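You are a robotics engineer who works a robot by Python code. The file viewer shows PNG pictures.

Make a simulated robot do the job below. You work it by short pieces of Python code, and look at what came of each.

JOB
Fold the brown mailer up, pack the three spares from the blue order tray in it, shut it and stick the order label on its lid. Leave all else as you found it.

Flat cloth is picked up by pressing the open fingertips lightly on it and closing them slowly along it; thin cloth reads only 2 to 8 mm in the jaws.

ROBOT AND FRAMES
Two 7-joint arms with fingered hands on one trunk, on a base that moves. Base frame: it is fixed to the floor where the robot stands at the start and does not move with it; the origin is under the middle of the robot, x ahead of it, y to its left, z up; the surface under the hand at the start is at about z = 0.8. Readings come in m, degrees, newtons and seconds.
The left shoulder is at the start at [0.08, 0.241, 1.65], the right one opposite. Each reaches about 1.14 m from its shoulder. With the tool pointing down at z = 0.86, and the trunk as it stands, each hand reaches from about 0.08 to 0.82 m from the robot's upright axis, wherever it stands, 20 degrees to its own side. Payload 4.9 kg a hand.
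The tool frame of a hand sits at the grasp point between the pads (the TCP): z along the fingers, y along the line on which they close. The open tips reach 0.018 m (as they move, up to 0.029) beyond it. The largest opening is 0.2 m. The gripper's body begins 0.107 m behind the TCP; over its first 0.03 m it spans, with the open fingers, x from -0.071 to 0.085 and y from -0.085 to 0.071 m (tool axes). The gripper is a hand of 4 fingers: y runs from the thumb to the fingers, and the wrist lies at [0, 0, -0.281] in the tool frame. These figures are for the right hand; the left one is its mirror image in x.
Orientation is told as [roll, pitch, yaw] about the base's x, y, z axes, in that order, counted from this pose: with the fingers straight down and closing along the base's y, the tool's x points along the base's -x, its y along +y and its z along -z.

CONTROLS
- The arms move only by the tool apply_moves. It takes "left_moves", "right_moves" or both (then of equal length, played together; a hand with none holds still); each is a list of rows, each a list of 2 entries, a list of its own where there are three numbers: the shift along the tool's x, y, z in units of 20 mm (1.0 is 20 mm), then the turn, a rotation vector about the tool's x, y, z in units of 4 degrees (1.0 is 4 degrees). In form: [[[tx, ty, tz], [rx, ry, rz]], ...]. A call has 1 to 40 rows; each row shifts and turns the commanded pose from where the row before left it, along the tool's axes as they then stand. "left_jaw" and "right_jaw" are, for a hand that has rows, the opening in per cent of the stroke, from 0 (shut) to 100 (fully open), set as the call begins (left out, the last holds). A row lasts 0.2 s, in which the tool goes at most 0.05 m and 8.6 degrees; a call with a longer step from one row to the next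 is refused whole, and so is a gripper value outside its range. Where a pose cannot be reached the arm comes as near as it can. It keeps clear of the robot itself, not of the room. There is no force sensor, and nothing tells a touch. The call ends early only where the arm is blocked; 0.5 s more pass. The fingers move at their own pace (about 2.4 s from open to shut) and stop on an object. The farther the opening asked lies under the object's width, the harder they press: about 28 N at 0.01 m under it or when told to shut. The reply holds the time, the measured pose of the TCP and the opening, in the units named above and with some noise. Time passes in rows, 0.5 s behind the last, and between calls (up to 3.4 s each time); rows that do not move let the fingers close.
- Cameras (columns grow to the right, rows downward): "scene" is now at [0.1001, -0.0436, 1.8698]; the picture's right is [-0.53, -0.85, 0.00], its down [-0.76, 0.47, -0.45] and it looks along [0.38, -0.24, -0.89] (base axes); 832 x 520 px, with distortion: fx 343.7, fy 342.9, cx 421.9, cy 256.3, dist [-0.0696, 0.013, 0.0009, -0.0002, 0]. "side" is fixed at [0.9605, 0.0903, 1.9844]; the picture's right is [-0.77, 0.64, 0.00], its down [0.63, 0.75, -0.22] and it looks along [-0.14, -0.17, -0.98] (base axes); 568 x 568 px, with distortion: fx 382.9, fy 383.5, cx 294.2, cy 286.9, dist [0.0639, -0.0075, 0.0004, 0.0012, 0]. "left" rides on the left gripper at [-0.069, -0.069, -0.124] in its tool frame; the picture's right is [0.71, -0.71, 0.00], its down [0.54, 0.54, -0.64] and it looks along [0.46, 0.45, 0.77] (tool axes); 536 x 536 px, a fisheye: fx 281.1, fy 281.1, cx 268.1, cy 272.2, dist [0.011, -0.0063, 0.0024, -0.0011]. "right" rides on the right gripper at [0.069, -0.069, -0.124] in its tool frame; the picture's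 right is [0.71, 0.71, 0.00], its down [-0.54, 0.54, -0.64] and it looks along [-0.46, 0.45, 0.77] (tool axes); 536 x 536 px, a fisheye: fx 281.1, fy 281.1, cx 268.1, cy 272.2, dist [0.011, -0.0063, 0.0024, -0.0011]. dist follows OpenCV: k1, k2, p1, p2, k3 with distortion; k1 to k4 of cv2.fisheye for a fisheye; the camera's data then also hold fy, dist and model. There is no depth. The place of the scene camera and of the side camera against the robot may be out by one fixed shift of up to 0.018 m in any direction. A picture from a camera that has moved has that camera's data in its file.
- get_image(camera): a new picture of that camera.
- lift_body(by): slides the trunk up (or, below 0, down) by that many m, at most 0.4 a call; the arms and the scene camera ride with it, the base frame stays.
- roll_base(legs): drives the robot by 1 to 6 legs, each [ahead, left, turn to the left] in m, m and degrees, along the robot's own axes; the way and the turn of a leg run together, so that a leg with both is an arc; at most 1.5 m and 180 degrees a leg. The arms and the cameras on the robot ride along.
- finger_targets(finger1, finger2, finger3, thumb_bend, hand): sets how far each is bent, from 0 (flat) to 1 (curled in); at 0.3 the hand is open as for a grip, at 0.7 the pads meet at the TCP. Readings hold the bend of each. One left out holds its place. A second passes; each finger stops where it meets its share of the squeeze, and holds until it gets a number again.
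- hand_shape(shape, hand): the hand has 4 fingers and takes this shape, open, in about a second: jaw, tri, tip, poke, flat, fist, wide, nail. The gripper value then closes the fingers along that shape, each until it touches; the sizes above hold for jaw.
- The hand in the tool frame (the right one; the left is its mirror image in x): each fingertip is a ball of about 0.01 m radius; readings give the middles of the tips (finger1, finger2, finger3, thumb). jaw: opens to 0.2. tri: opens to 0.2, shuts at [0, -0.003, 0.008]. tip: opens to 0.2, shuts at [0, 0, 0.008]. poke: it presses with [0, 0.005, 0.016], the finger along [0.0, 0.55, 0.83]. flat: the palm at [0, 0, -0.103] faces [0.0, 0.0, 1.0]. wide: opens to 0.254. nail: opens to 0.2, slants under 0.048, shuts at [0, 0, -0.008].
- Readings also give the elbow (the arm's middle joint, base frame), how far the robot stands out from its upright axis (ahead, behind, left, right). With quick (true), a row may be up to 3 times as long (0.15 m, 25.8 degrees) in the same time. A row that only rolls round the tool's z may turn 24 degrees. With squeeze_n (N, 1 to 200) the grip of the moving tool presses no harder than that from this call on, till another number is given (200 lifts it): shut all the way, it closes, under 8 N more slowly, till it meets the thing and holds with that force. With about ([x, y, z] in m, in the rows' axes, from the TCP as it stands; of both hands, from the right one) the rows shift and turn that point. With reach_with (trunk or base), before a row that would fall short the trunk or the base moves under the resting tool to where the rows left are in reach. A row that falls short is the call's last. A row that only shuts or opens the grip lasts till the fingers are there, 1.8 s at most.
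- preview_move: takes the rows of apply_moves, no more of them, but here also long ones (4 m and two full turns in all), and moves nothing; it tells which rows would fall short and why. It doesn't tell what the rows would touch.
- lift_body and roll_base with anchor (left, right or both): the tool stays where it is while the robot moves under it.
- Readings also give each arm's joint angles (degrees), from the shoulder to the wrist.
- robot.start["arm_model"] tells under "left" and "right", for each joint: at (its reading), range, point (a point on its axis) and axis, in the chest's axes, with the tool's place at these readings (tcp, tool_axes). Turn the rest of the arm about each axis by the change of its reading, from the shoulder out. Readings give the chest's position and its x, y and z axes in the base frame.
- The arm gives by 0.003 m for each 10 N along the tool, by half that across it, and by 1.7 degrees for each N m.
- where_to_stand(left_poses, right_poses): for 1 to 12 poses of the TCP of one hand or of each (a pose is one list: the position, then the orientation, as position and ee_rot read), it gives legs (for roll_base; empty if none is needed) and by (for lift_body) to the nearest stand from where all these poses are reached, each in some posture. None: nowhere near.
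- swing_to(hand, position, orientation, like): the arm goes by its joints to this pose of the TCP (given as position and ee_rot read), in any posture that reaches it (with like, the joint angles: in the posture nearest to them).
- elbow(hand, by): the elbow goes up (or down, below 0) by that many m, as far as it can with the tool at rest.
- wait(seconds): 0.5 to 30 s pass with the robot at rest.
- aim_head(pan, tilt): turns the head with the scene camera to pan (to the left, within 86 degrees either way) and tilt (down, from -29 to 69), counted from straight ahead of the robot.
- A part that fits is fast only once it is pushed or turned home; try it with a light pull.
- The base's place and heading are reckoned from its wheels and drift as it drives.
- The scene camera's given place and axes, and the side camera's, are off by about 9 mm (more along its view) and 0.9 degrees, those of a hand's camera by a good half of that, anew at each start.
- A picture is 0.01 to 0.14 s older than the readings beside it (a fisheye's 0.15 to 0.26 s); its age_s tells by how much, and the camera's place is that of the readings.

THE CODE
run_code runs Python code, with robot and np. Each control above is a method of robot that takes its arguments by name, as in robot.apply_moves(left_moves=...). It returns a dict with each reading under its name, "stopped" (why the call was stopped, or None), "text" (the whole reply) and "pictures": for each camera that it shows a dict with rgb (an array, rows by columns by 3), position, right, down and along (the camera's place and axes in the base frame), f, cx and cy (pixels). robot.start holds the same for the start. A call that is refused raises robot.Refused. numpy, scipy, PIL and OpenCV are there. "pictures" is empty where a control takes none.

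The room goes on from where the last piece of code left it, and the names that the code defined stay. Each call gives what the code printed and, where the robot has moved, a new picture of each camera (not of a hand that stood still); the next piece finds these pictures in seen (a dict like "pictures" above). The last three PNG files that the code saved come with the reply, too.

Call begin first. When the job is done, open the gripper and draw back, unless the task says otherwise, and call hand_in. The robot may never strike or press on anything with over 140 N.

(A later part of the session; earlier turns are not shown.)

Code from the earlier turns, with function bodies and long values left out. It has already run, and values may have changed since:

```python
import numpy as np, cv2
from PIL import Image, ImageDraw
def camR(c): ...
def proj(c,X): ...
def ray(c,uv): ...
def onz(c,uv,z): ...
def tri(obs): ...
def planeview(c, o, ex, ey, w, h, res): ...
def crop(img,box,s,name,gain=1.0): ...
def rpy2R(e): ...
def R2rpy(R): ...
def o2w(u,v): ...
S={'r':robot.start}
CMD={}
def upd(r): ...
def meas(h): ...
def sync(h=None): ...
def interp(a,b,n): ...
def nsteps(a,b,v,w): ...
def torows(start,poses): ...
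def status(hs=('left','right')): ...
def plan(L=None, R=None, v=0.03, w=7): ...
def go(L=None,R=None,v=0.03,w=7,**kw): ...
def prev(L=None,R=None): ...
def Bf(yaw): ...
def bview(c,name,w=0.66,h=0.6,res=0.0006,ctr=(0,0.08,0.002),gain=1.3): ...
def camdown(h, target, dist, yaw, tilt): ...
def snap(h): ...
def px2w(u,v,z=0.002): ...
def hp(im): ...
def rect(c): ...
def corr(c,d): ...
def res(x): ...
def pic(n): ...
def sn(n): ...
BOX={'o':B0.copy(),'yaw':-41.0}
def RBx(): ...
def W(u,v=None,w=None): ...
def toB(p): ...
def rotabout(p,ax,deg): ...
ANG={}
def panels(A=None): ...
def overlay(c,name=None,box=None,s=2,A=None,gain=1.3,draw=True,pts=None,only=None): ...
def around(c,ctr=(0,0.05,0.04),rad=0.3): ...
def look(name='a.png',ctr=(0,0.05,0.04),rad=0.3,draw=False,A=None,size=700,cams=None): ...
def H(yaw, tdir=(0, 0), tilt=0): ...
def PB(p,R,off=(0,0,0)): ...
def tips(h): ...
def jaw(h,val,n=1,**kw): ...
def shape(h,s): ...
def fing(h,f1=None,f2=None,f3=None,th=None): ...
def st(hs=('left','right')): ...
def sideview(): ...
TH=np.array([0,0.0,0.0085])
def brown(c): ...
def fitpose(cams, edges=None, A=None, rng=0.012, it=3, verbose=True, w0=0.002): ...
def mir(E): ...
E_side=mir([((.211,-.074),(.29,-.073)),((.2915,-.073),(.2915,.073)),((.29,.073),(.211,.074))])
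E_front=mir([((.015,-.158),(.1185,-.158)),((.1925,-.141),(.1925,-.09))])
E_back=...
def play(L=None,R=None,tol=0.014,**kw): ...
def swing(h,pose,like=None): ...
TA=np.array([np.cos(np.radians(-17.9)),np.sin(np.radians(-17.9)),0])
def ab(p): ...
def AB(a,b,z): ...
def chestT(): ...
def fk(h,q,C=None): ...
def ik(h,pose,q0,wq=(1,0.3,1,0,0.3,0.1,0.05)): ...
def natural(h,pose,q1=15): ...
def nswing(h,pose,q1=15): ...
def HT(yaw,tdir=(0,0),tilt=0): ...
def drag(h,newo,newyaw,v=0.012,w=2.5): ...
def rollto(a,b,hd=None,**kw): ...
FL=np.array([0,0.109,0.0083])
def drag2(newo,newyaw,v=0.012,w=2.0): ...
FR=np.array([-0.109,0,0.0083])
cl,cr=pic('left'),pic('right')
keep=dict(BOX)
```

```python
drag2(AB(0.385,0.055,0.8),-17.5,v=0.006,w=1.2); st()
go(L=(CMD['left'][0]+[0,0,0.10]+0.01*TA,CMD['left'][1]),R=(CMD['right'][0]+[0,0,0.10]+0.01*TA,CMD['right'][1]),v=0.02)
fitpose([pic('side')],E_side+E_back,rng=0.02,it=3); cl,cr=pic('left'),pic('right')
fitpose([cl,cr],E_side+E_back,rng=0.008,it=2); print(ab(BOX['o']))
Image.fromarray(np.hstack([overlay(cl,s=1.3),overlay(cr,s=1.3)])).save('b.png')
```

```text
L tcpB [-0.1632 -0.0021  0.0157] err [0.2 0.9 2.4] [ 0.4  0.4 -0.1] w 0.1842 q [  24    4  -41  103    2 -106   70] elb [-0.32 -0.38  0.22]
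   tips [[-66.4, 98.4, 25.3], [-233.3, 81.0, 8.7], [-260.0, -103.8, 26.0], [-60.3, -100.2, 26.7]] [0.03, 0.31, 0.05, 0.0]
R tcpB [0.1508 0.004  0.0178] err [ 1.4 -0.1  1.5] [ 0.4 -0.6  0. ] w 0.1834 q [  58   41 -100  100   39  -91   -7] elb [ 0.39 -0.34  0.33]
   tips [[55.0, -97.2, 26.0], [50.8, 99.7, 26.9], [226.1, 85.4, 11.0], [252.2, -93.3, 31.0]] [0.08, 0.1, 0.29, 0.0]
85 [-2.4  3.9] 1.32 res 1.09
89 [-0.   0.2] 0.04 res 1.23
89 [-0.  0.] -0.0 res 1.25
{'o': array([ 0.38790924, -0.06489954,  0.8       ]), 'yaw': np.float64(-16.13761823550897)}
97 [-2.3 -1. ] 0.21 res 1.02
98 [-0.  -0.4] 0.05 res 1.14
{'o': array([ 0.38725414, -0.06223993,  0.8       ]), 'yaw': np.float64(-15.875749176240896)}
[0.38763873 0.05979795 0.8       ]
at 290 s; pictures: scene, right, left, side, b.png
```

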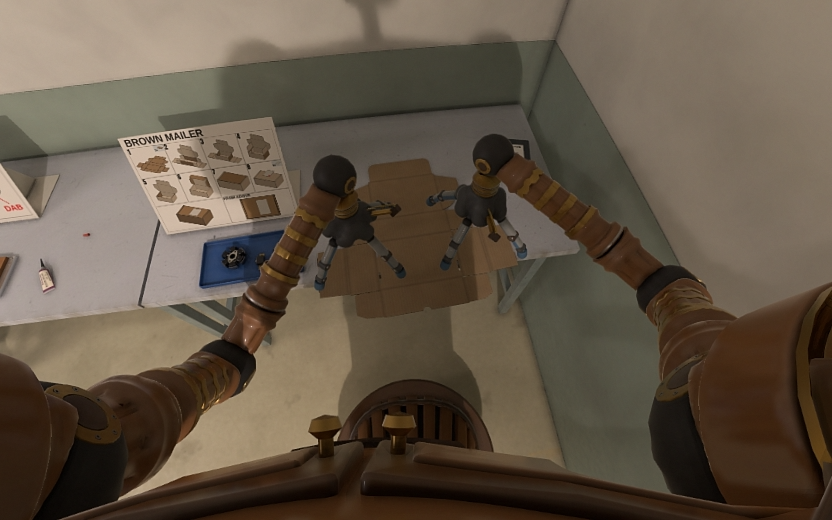

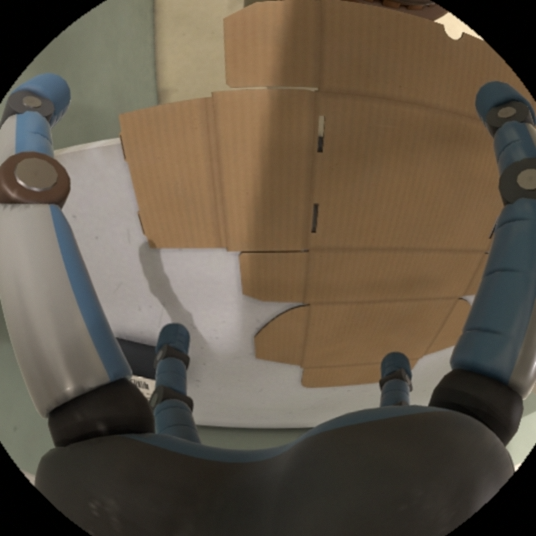

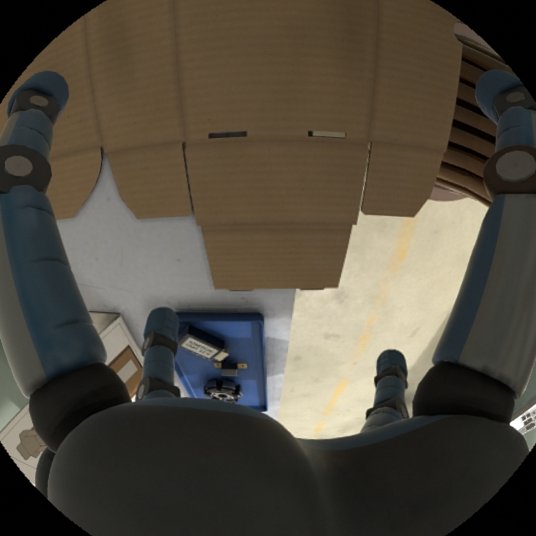

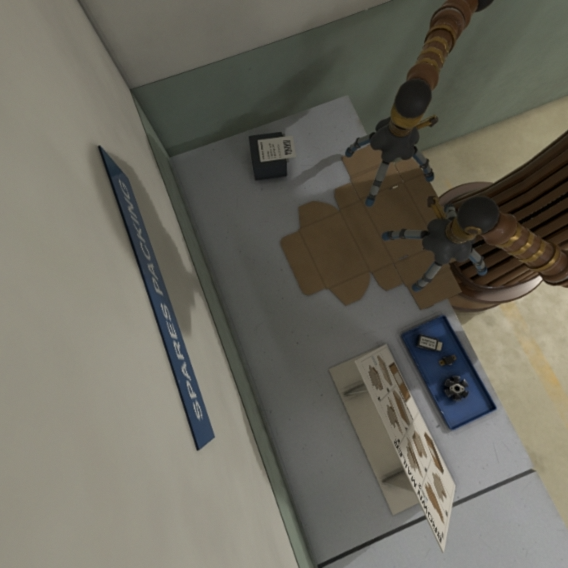

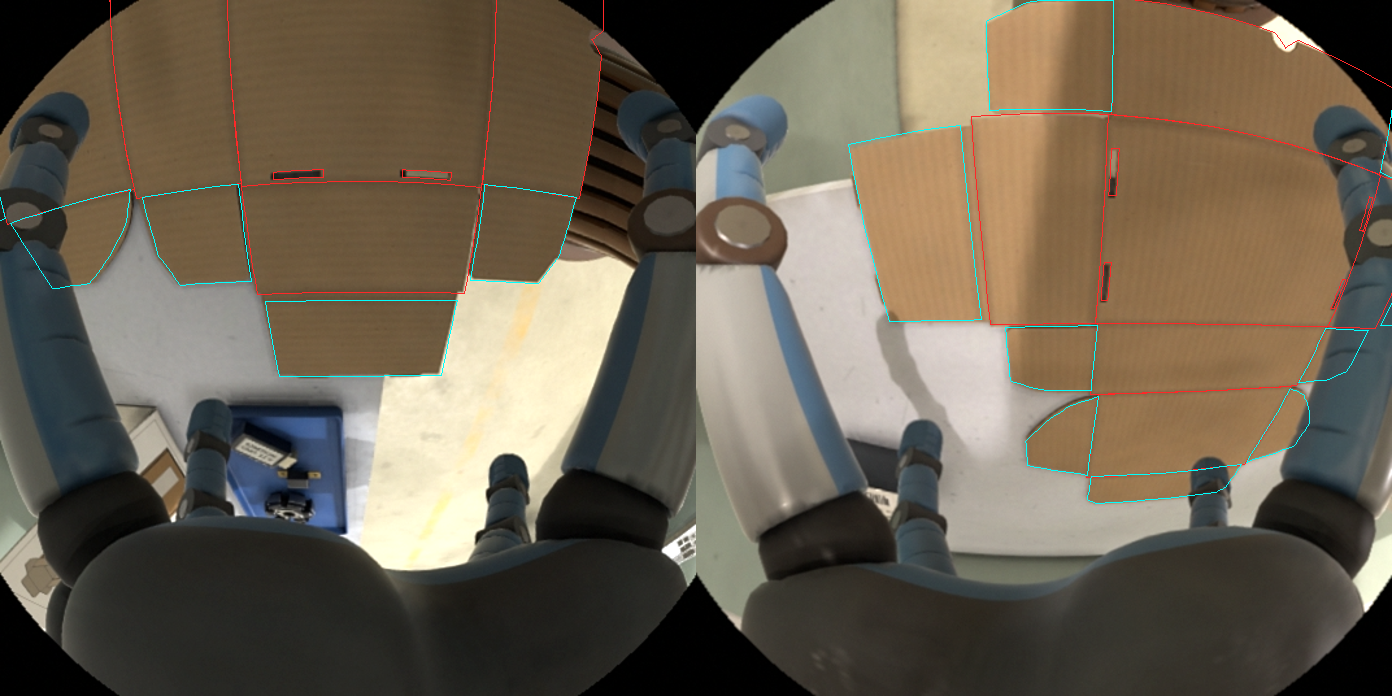

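```python
shape('right','jaw'); jaw('right',25,4); shape('left','poke')
Rf=H(-90,(0,1),48)
def arcF(th,r=0.062,u=-0.06,off=0.012):
    t=np.radians(th); return np.array([u,-0.079-r*np.cos(t)-off*np.sin(t),0.001+r*np.sin(t)-off*np.cos(t)])
go(L=[PB((-0.12,-0.16,0.13),H(-70,(0,1),25),TH),PB((-0.06,-0.21,0.06),Rf,TH),PB((-0.06,-0.20,-0.025),Rf,TH)],R=[PB((0.06,0.045,0.08),H(45)),PB((0.06,0.045,0.03),H(45))],v=0.03)
go(R=PB((0.06,0.045,0.018),H(45)),v=0.005); st()
go(L=PB((-0.06,-0.142,-0.025),Rf,TH),v=0.015)
play(L=[PB(arcF(t),Rf,TH) for t in range(-5,61,5)]); st()
c1=pic('right'); 
play(L=[PB(arcF(t),Rf,TH) for t in range(55,-6,-10)]); 
c2=pic('right')
Image.fromarray(np.hstack([overlay(c1,s=1.5,A={'F':60}),overlay(c2,s=1.5,A={'F':30})])).save('b.png')
```

```text
L tcpB [-0.0604 -0.2085 -0.0173] err [-0.4 -2.2  2. ] [ 0.1  0.2 -0. ] w 0.0 q [  43   30 -147  108  -28 -102  112] elb [-0.43 -0.27  0.27]
   tips [[-26.3, -236.9, 8.2], [-60.4, -213.7, 33.5], [-93.9, -237.1, 8.2], [-60.3, -203.2, -23.6]] [0.75, 0.75, 0.75, 0.8]
R tcpB [0.0593 0.0455 0.0222] err [-0.7  0.5  4.2] [ 0.1 -0.1  0.1] w 0.05 q [  37   56 -105   91   55  -78  -80] elb [ 0.37 -0.22  0.41]
   tips [[83.0, 21.0, 13.8], [35.4, 19.6, 14.5], [35.4, 69.3, 14.3], [83.5, 69.8, 14.6]] [0.6, 0.6, 0.6, 0.6]
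L tcpB [-0.0612 -0.1271  0.0546] err [-1.2 -0.4  0.2] [-0.   0.2  0.1] w 0.0 q [  43   36 -138  117  -23 -102  103] elb [-0.46 -0.23  0.29]
   tips [[-27.1, -155.4, 80.1], [-61.2, -132.2, 105.5], [-94.7, -155.7, 80.1], [-61.1, -121.8, 48.3]] [0.75, 0.75, 0.75, 0.81]
R tcpB [0.0612 0.045  0.0262] err [ 1.2 -0.   8.2] [-0.7 -0.   0.1] w 0.0477 q [  37   56 -104   91   56  -79  -81] elb [ 0.36 -0.22  0.41]
   tips [[84.9, 20.4, 18.1], [36.5, 20.8, 18.4], [36.6, 69.5, 17.7], [84.6, 68.7, 17.0]] [0.6, 0.6, 0.6, 0.61]
at 309 s; pictures: scene, right, left, side, b.png
```

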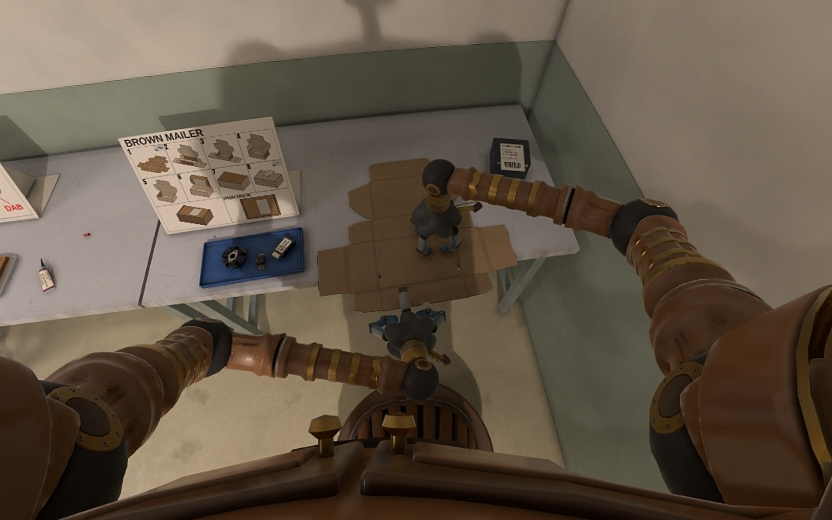

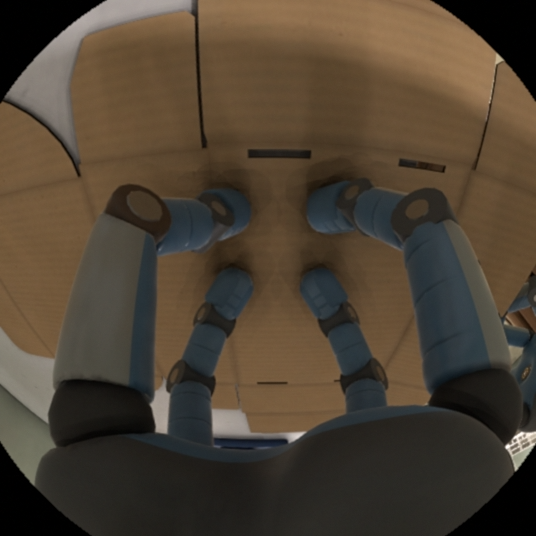

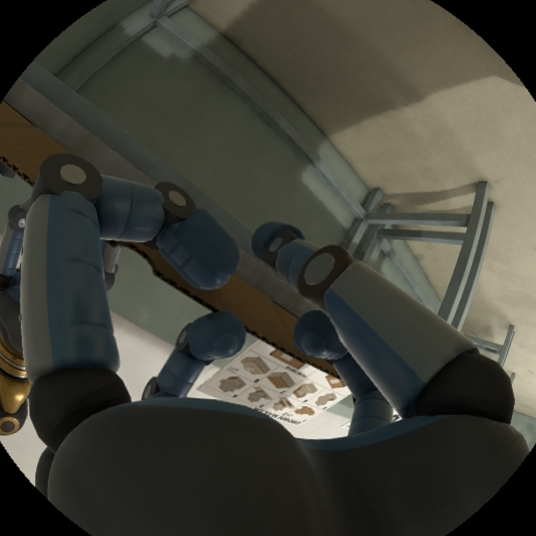

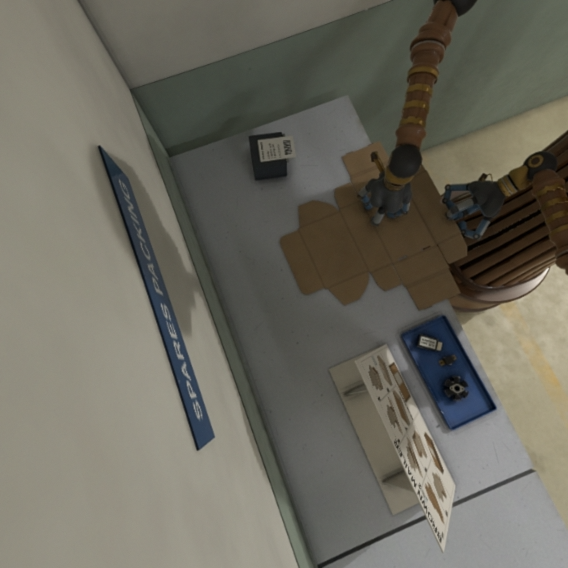

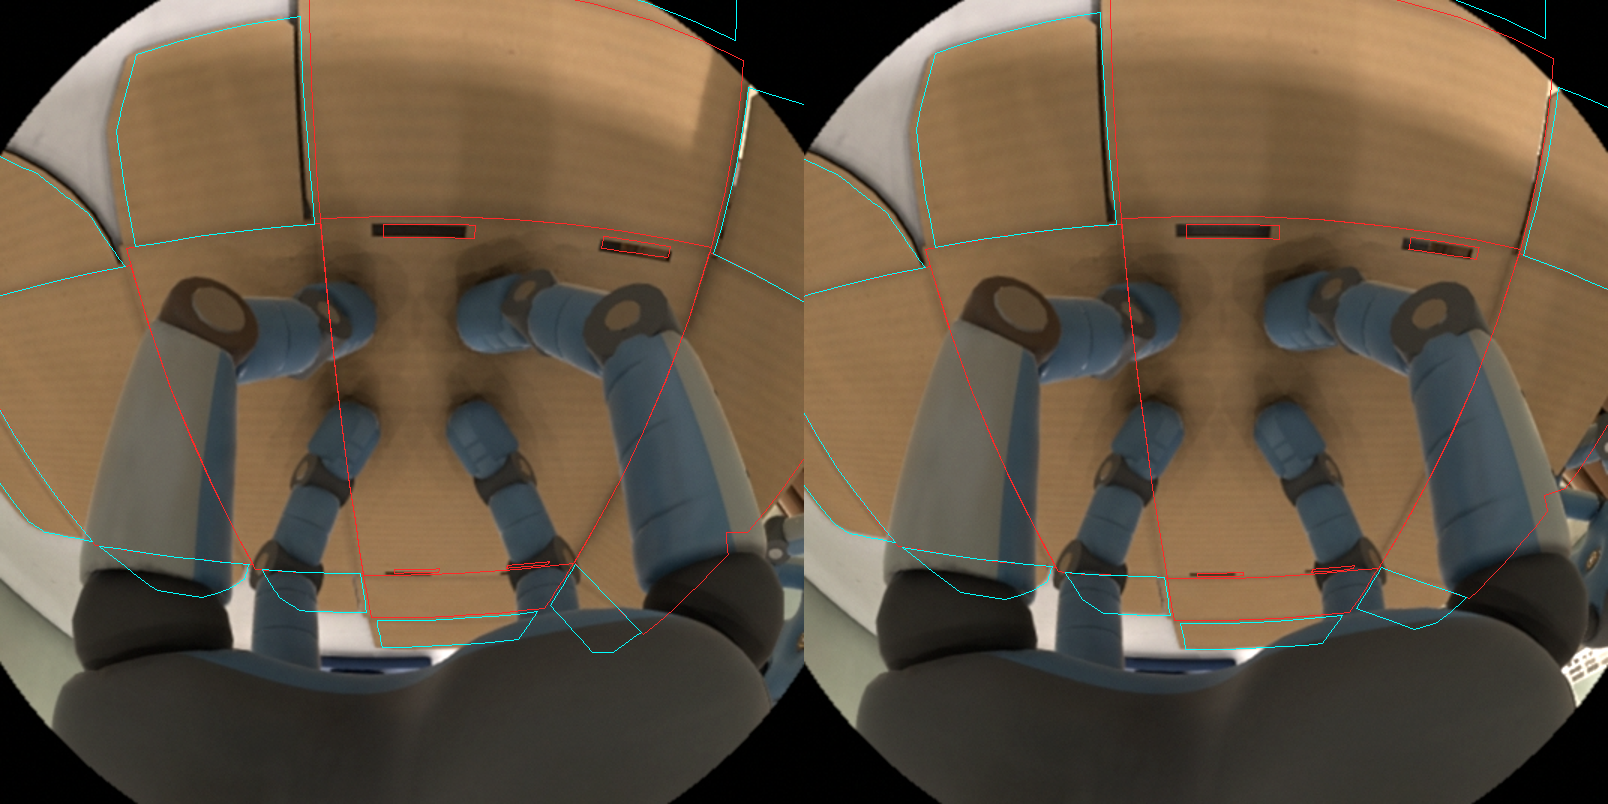

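```python
ang = r'''
def gradimg(c):
    im=np.log(c['rgb'].astype(np.float32)+12); im=cv2.GaussianBlur(im,(0,0),0.8)
    return cv2.Sobel(im,cv2.CV_32F,1,0),cv2.Sobel(im,cv2.CV_32F,0,1)
def escore(cams,names,A,G):
    pn=panels(A); tot=0; Rb=RBx()
    for c,(gx,gy) in zip(cams,G):
        for n in names:
            p=pn[n]
            for i in range(len(p)):
                a,b=p[i],p[(i+1)%len(p)]; m=max(2,int(np.linalg.norm(b-a)/0.004))
                X=np.linspace(a,b,m+1)@Rb.T+BOX['o']+[0,0,0.001]; uv=proj(c,X); mid=((uv[1:]+uv[:-1])/2).astype(np.float32); t=uv[1:]-uv[:-1]; ln=np.linalg.norm(t,axis=1)+1e-9; t/=ln[:,None]
                sx=cv2.remap(gx,mid[None,:,0],mid[None,:,1],cv2.INTER_LINEAR)[0]; sy=cv2.remap(gy,mid[None,:,0],mid[None,:,1],cv2.INTER_LINEAR)[0]
                nn=np.linalg.norm(sx*t[:,1:2]-sy*t[:,0:1],axis=1); tt=np.linalg.norm(sx*t[:,0:1]+sy*t[:,1:2],axis=1)
                tot+=np.sum(np.clip(nn-1.5*tt,0,1.0))
    return tot
def fitang(cams,key,lo,hi,names=None,setit=True,step=1.0):
    G=[gradimg(c) for c in cams]; xs=np.arange(lo,hi+0.1,step); sc=np.array([escore(cams,names or [key],{key:x},G) for x in xs])
    pk=[i for i in range(len(xs)) if sc[i]==sc[max(0,i-5):i+6].max()]; pk=sorted(pk,key=lambda i:-sc[i])[:3]
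    print(key,[(float(xs[i]),round(float(sc[i]),1)) for i in pk],'med',round(float(np.median(sc)),1))
    if setit: ANG[key]=float(xs[pk[0]])
    return xs[pk[0]]
'''
open('ang.py','w').write(ang); exec(ang)
fitang([pic('scene'),pic('side'),c2],'F',0,70,['F','eFl','eFr'])
play(L=[PB(arcF(t),Rf,TH) for t in list(range(5,121,6))+[124]]); st()
cs1=[pic('scene'),pic('side'),pic('right')]; fitang(cs1,'F',90,150,['F','eFl','eFr'])
look('a.png',rad=0.26,draw=True,ctr=(0,-0.03,0.04))
play(L=[PB(arcF(t),Rf,TH) for t in range(118,39,-8)]); 
cs2=[pic('scene'),pic('side'),pic('right'),pic('left')]; fitang(cs2,'F',40,130,['F','eFl','eFr'])
look('b.png',rad=0.26,draw=True,ctr=(0,-0.03,0.04))
```

```text
F [(22.0, 252.0), (8.0, 195.7), (44.0, 170.9)] med 169.4
L tcpB [-0.0587 -0.0629  0.0661] err [ 1.3 -2.3  1.3] [0.1 0.2 0.1] w 0.0 q [  43   39 -131  116  -19  -97   98] elb [-0.47 -0.22  0.3 ]
   tips [[-24.5, -91.2, 91.6], [-58.7, -68.1, 116.9], [-92.1, -91.5, 91.6], [-58.3, -56.3, 64.5]] [0.75, 0.75, 0.75, 0.82]
R tcpB [0.0612 0.0473 0.0219] err [1.2 2.3 3.9] [ 0.1 -0.1  0.1] w 0.0506 q [  37   56 -105   91   55  -78  -80] elb [ 0.37 -0.22  0.41]
   tips [[85.3, 21.4, 14.9], [37.2, 21.0, 13.4], [36.6, 71.9, 13.7], [85.3, 71.7, 14.4]] [0.6, 0.6, 0.6, 0.6]
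F [(145.0, 185.1), (111.0, 133.0), (99.0, 122.4)] med 131.2
F [(65.0, 232.6), (129.0, 147.1), (118.0, 137.8)] med 131.0
at 317 s; pictures: scene, left, side, a.png, b.png
```

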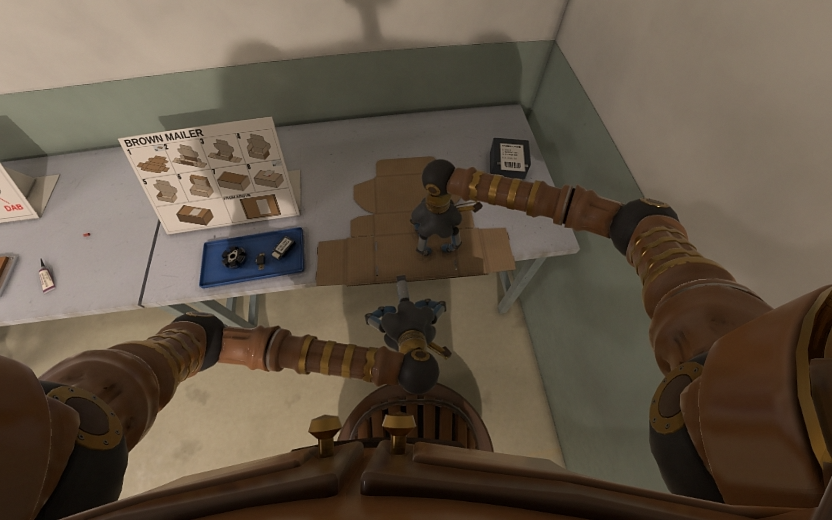

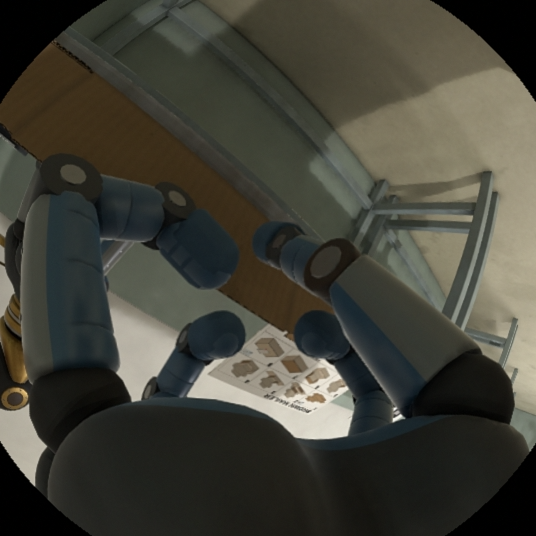

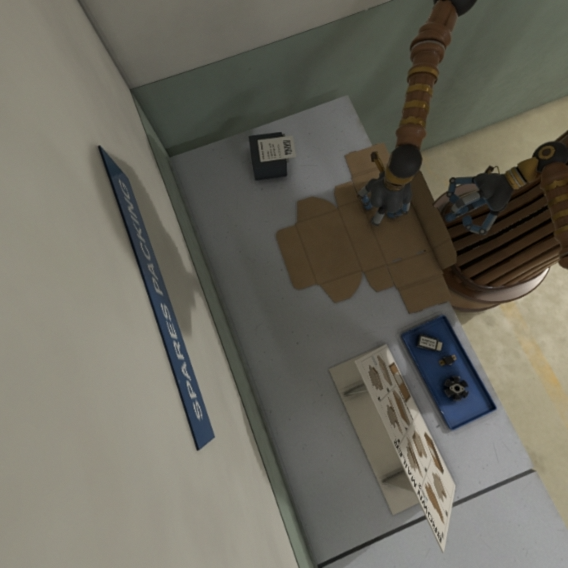

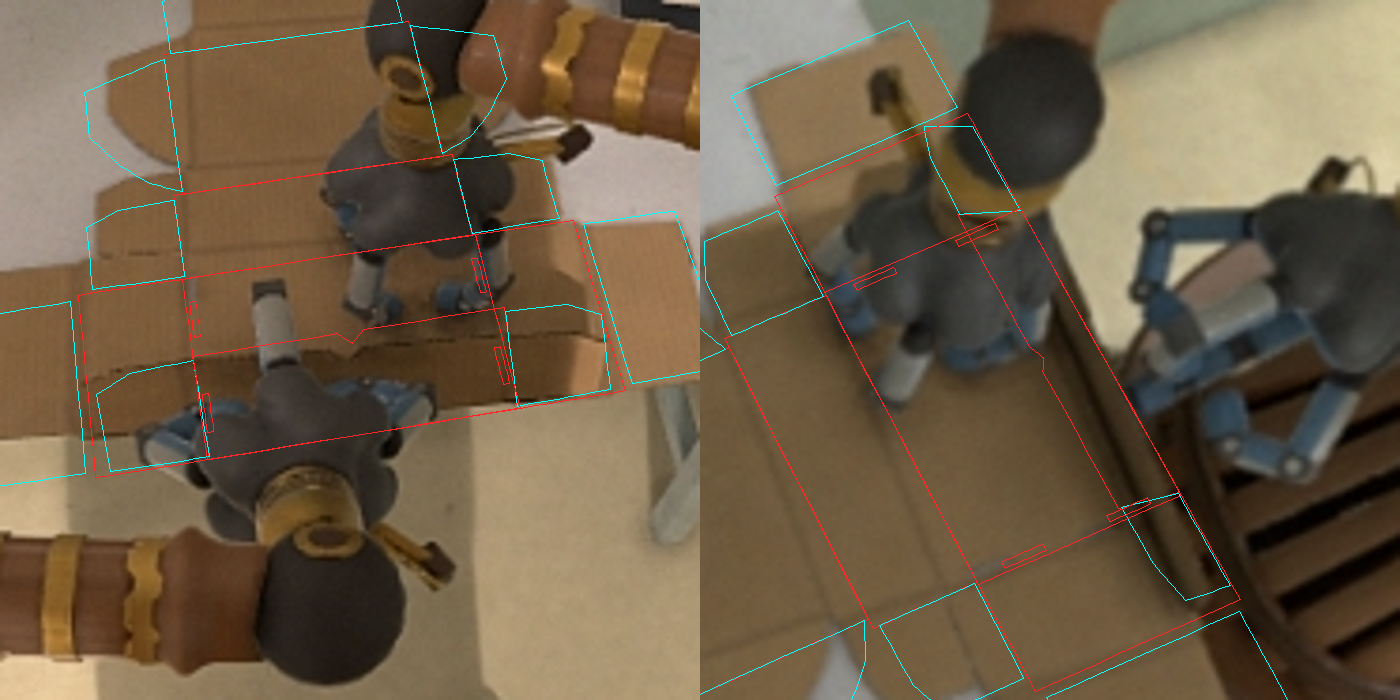

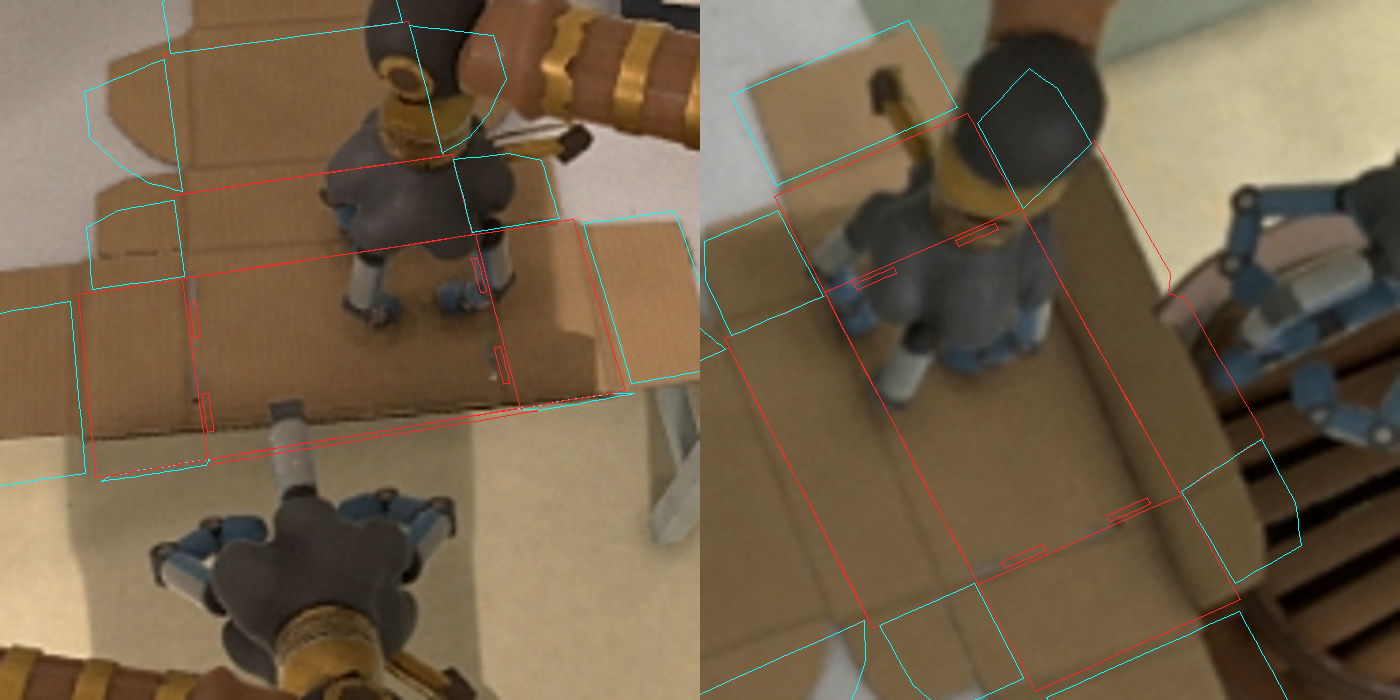

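```python
go(R=PB((0.06,0.045,0.13),H(45)),L=PB((-0.03,-0.17,0.05),Rf,TH),v=0.03)
BOX['o']=W(0,0.012,0); BOX['yaw']-=4
fitpose([pic('side')],E_side+E_back,rng=0.02,it=3); cr=pic('right')
fitpose([cr],E_side+E_back,rng=0.008,it=2); print(ab(BOX['o']))
jaw('right',60,5)
fitang([pic('scene'),pic('side'),pic('right')],'F',40,130,['F','eFl','eFr'])
overlay(pic('right'),'b.png',s=1.7)
go(R=[PB((0.0,0.06,0.06),H(45))],v=0.03); go(R=[PB((0.0,0.06,0.014),H(45))],v=0.006); st(['right'])
```

```text
99 [-2.6  1.7] -1.39 res 1.16
100 [0.1 0.2] -0.04 res 1.16
100 [-0.  0.] -0.0 res 1.18
{'o': array([ 0.4013881 , -0.06379984,  0.8       ]), 'yaw': np.float64(-21.311155202054834)}
58 [-2.6 -2.3] -0.12 res 0.66
52 [-0.5 -0.4] -0.02 res 0.57
{'o': array([ 0.39994892, -0.05995428,  0.8       ]), 'yaw': np.float64(-21.4521185528686)}
[0.3990165  0.06587479 0.8       ]
F [(67.0, 484.3), (122.0, 284.1), (113.0, 241.9)] med 201.6
R tcpB [0.0004 0.0598 0.0224] err [ 0.4 -0.2  8.4] [-0.1  0.2  0.5] w 0.1196 q [ 27  55 -99  84  56 -79 -74] elb [ 0.33 -0.16  0.41]
   tips [[50.7, 11.0, 15.2], [-48.0, 10.2, 14.1], [-48.7, 108.8, 14.3], [49.5, 109.8, 13.4]] [0.46, 0.46, 0.47, 0.46]
at 323 s; pictures: scene, right, left, side, b.png
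```

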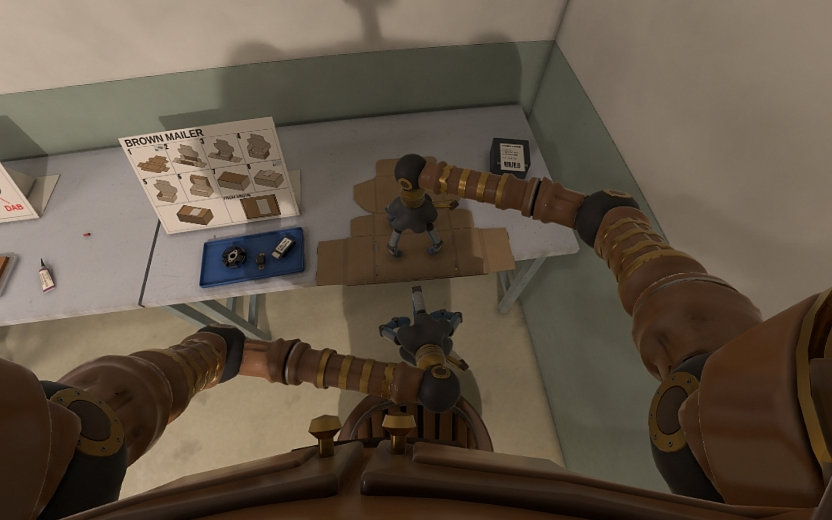

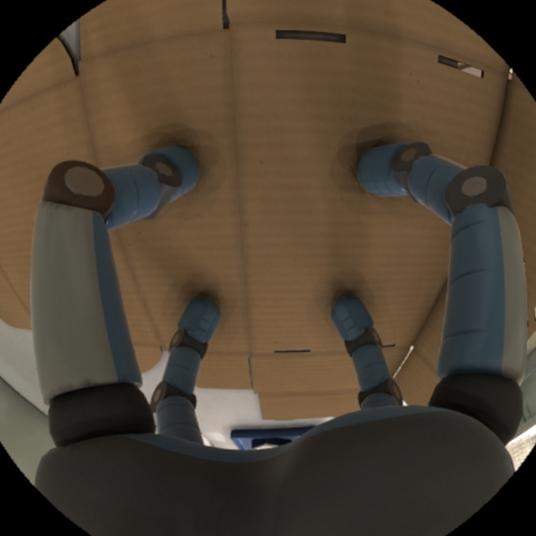

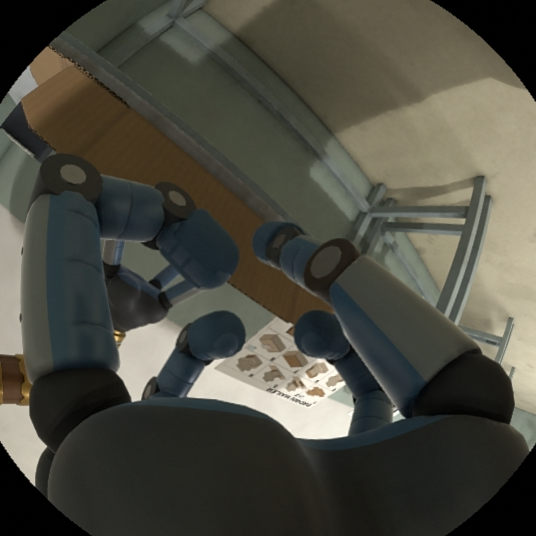

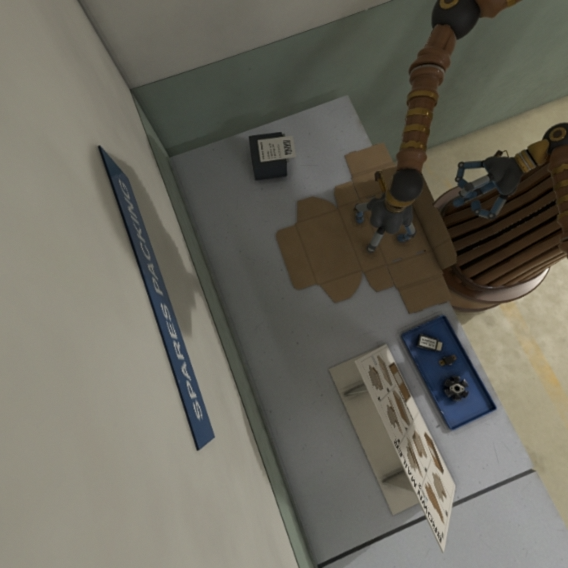

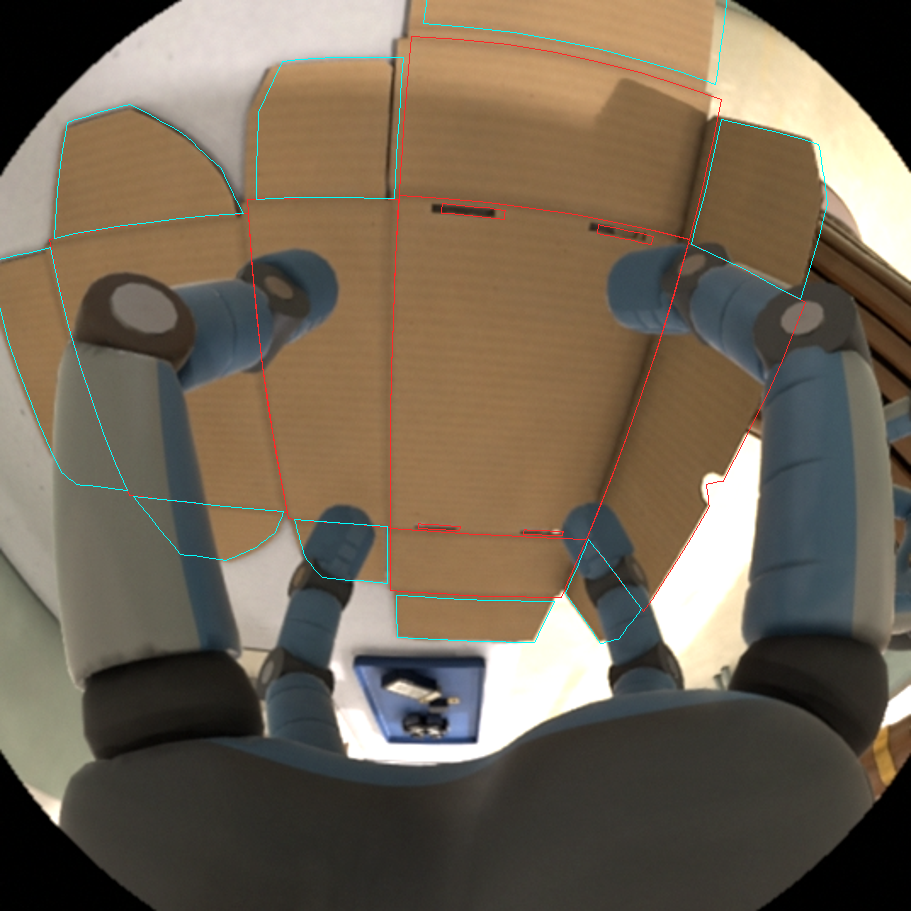

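```python
Rf=H(-90,(0,1),55)
go(L=PB(arcF(55,u=-0.02,off=0.02),Rf,TH),v=0.02)
play(L=[PB(arcF(t,u=-0.02),Rf,TH) for t in range(60,104,4)]); st()
fitang([pic('scene'),pic('side'),pic('right')],'F',80,125,['F','eFl','eFr']); look('a.png',rad=0.26,draw=True,ctr=(0,-0.03,0.04))
upd(robot.wait(seconds=20))
play(L=[PB(arcF(t,u=-0.02),Rf,TH) for t in range(95,40,-8)])
fitang([pic('scene'),pic('side'),pic('right')],'F',50,100,['F','eFl','eFr'])
upd(robot.wait(seconds=10))
fitang([pic('scene'),pic('side'),pic('right')],'F',50,100,['F','eFl','eFr']); look('b.png',rad=0.26,draw=True,ctr=(0,-0.03,0.04))
```

```text
L tcpB [-0.0191 -0.0882  0.0698] err [ 0.9 -1.1  0.8] [0.1 0.1 0.3] w 0.0 q [  39   39 -134  114  -27  -96  101] elb [-0.42 -0.26  0.3 ]
   tips [[15.0, -119.3, 91.7], [-19.2, -99.5, 119.6], [-52.6, -119.7, 91.6], [-19.3, -81.2, 65.3]] [0.75, 0.75, 0.75, 0.8]
R tcpB [-0.0002  0.0593  0.0223] err [-0.2 -0.7  8.3] [-0.4  0.1  0.3] w 0.1201 q [ 27  55 -99  84  56 -79 -74] elb [ 0.33 -0.16  0.41]
   tips [[48.9, 10.0, 13.9], [-49.2, 9.3, 14.4], [-49.6, 108.3, 14.2], [49.2, 109.0, 13.1]] [0.46, 0.46, 0.46, 0.46]
F [(98.0, 287.9), (114.0, 250.1), (80.0, 173.1)] med 206.4
F [(68.0, 395.7), (97.0, 186.6), (50.0, 172.8)] med 190.2
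F [(69.0, 400.4), (97.0, 191.7), (50.0, 172.9)] med 190.6
at 359 s; pictures: scene, left, side, a.png, b.png
```

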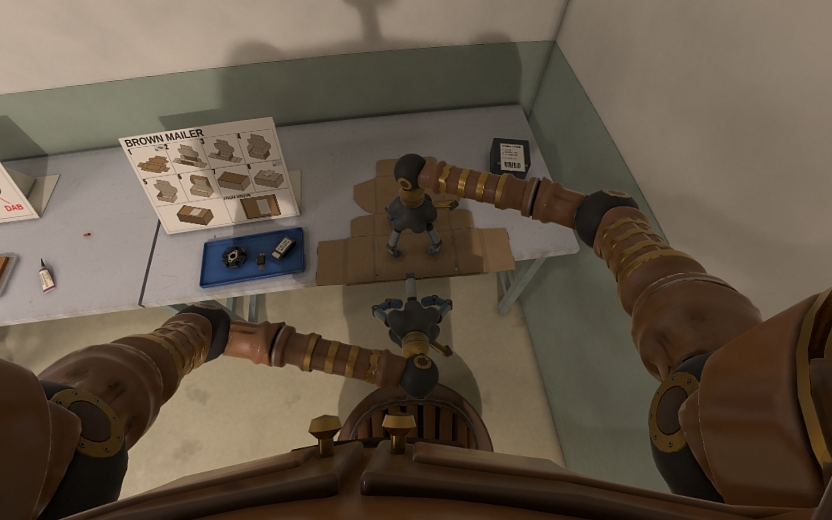

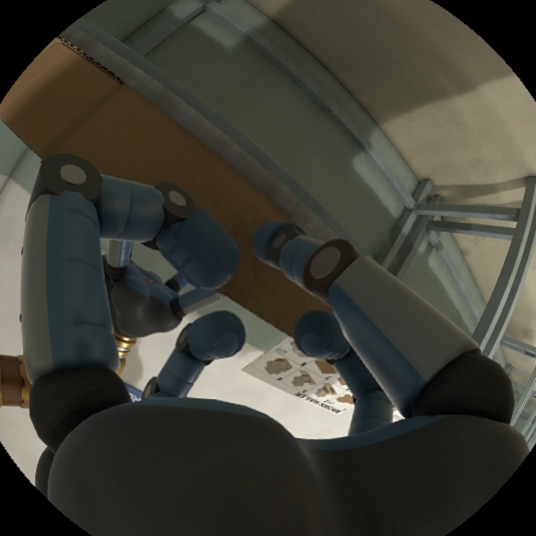

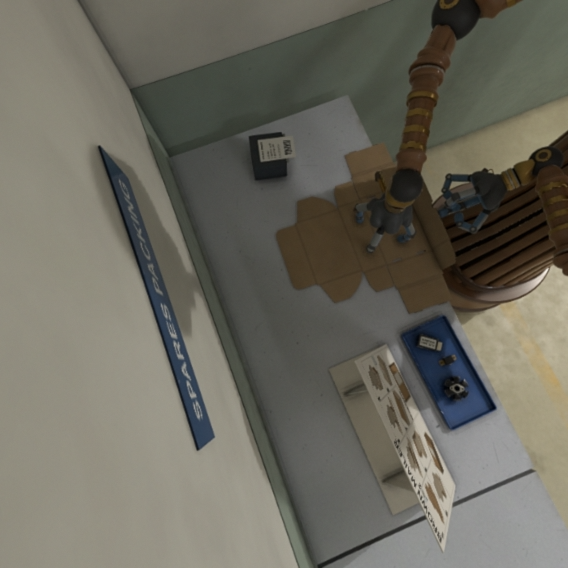

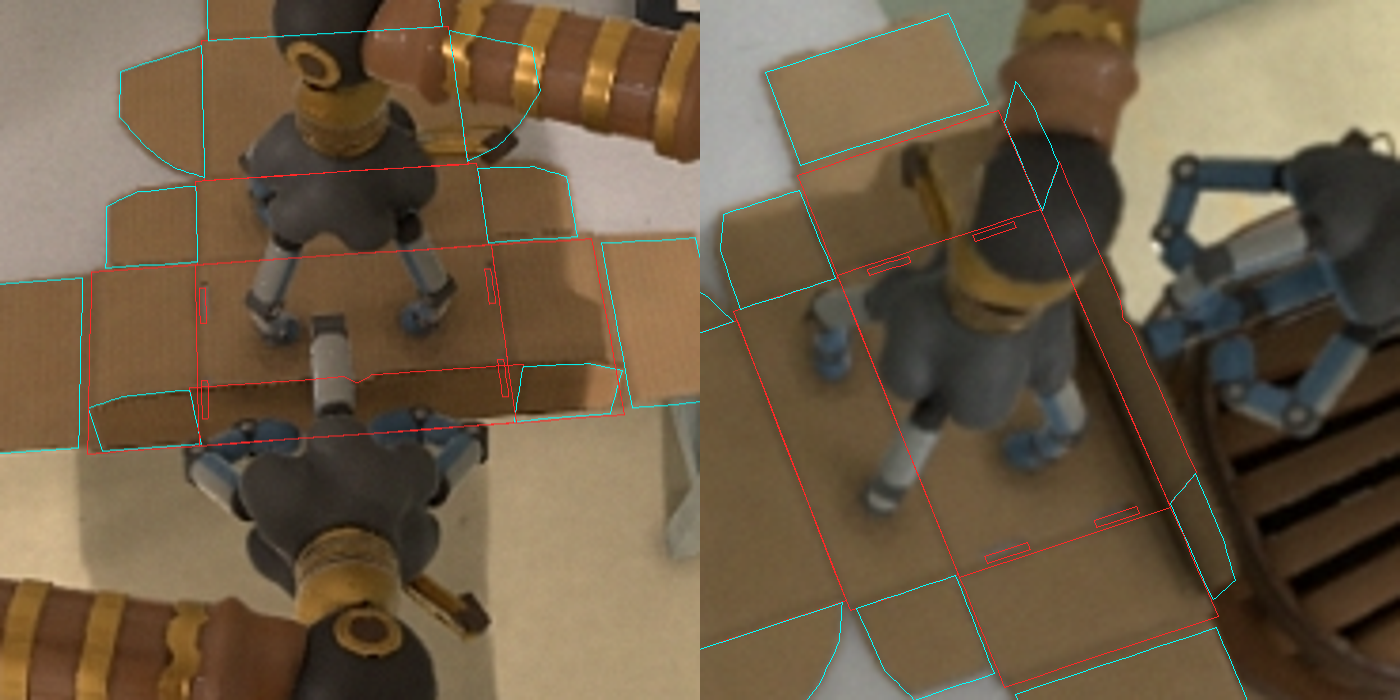

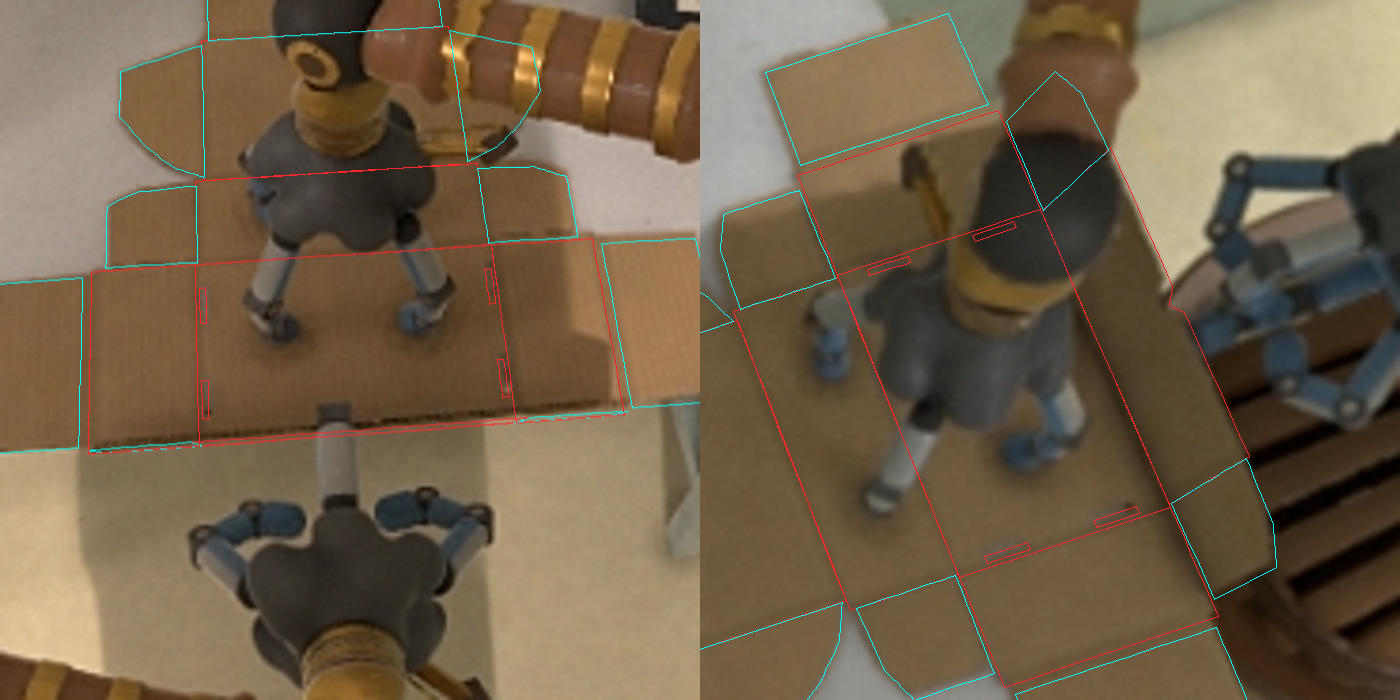

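```python
go(L=PB((-0.03,-0.25,0.09),H(-90,(0,1),25)),R=PB((0,0.06,0.06),H(45)),v=0.025)
jaw('right',80,3); shape('left','jaw'); fing('left',f2=0.0); 
go(R=PB((0,0.185,0.04),H(45)),v=0.03); go(R=PB((0,0.185,0.013),H(45)),v=0.006); st()
F2=np.array(S['r']['left_fingertips'][1]); print(F2); F2=np.array([0,0.143,-0.011])
Rb=H(-90,(0,1),40)
prev(L=[PB((0,-0.15,0.1),H(-90,(0,1),25),F2),PB((0,-0.15,-0.025),Rb,F2),PB((0,-0.066,-0.025),Rb,F2)]);
```

```text
L tcpB [-0.0303 -0.251   0.0921] err [-0.3 -1.   2.1] [-0.1 -0.1 -0.1] w 0.1405 q [  49   34 -136  132   -2 -107   94] elb [-0.43 -0.31  0.28]
   tips [[79.3, -247.9, 84.9], [-30.3, -128.7, 160.0], [-139.5, -247.7, 84.6], [-30.7, -347.5, 39.0]] [0.3, 0.02, 0.3, 0.3]
R tcpB [1.000e-04 1.855e-01 2.200e-02] err [0.1 0.5 9. ] [-0.2  0.2 -0. ] w 0.1589 q [ 13  59 -90  56  64 -73 -90] elb [ 0.25 -0.12  0.44]
   tips [[64.1, 122.4, 13.5], [-63.3, 122.4, 14.1], [-63.3, 247.7, 13.5], [64.1, 249.3, 12.8]] [0.38, 0.38, 0.38, 0.38]
[ 0.0002  0.1395 -0.0101]
every row is in reach
left fingertips at the last pose, as now bent (base frame): [[0.208, -0.103, 0.668], [0.337, -0.035, 0.772], [0.288, 0.101, 0.668], [0.169, 0.03, 0.598]]
at 367 s; pictures: scene, right, left, side
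```

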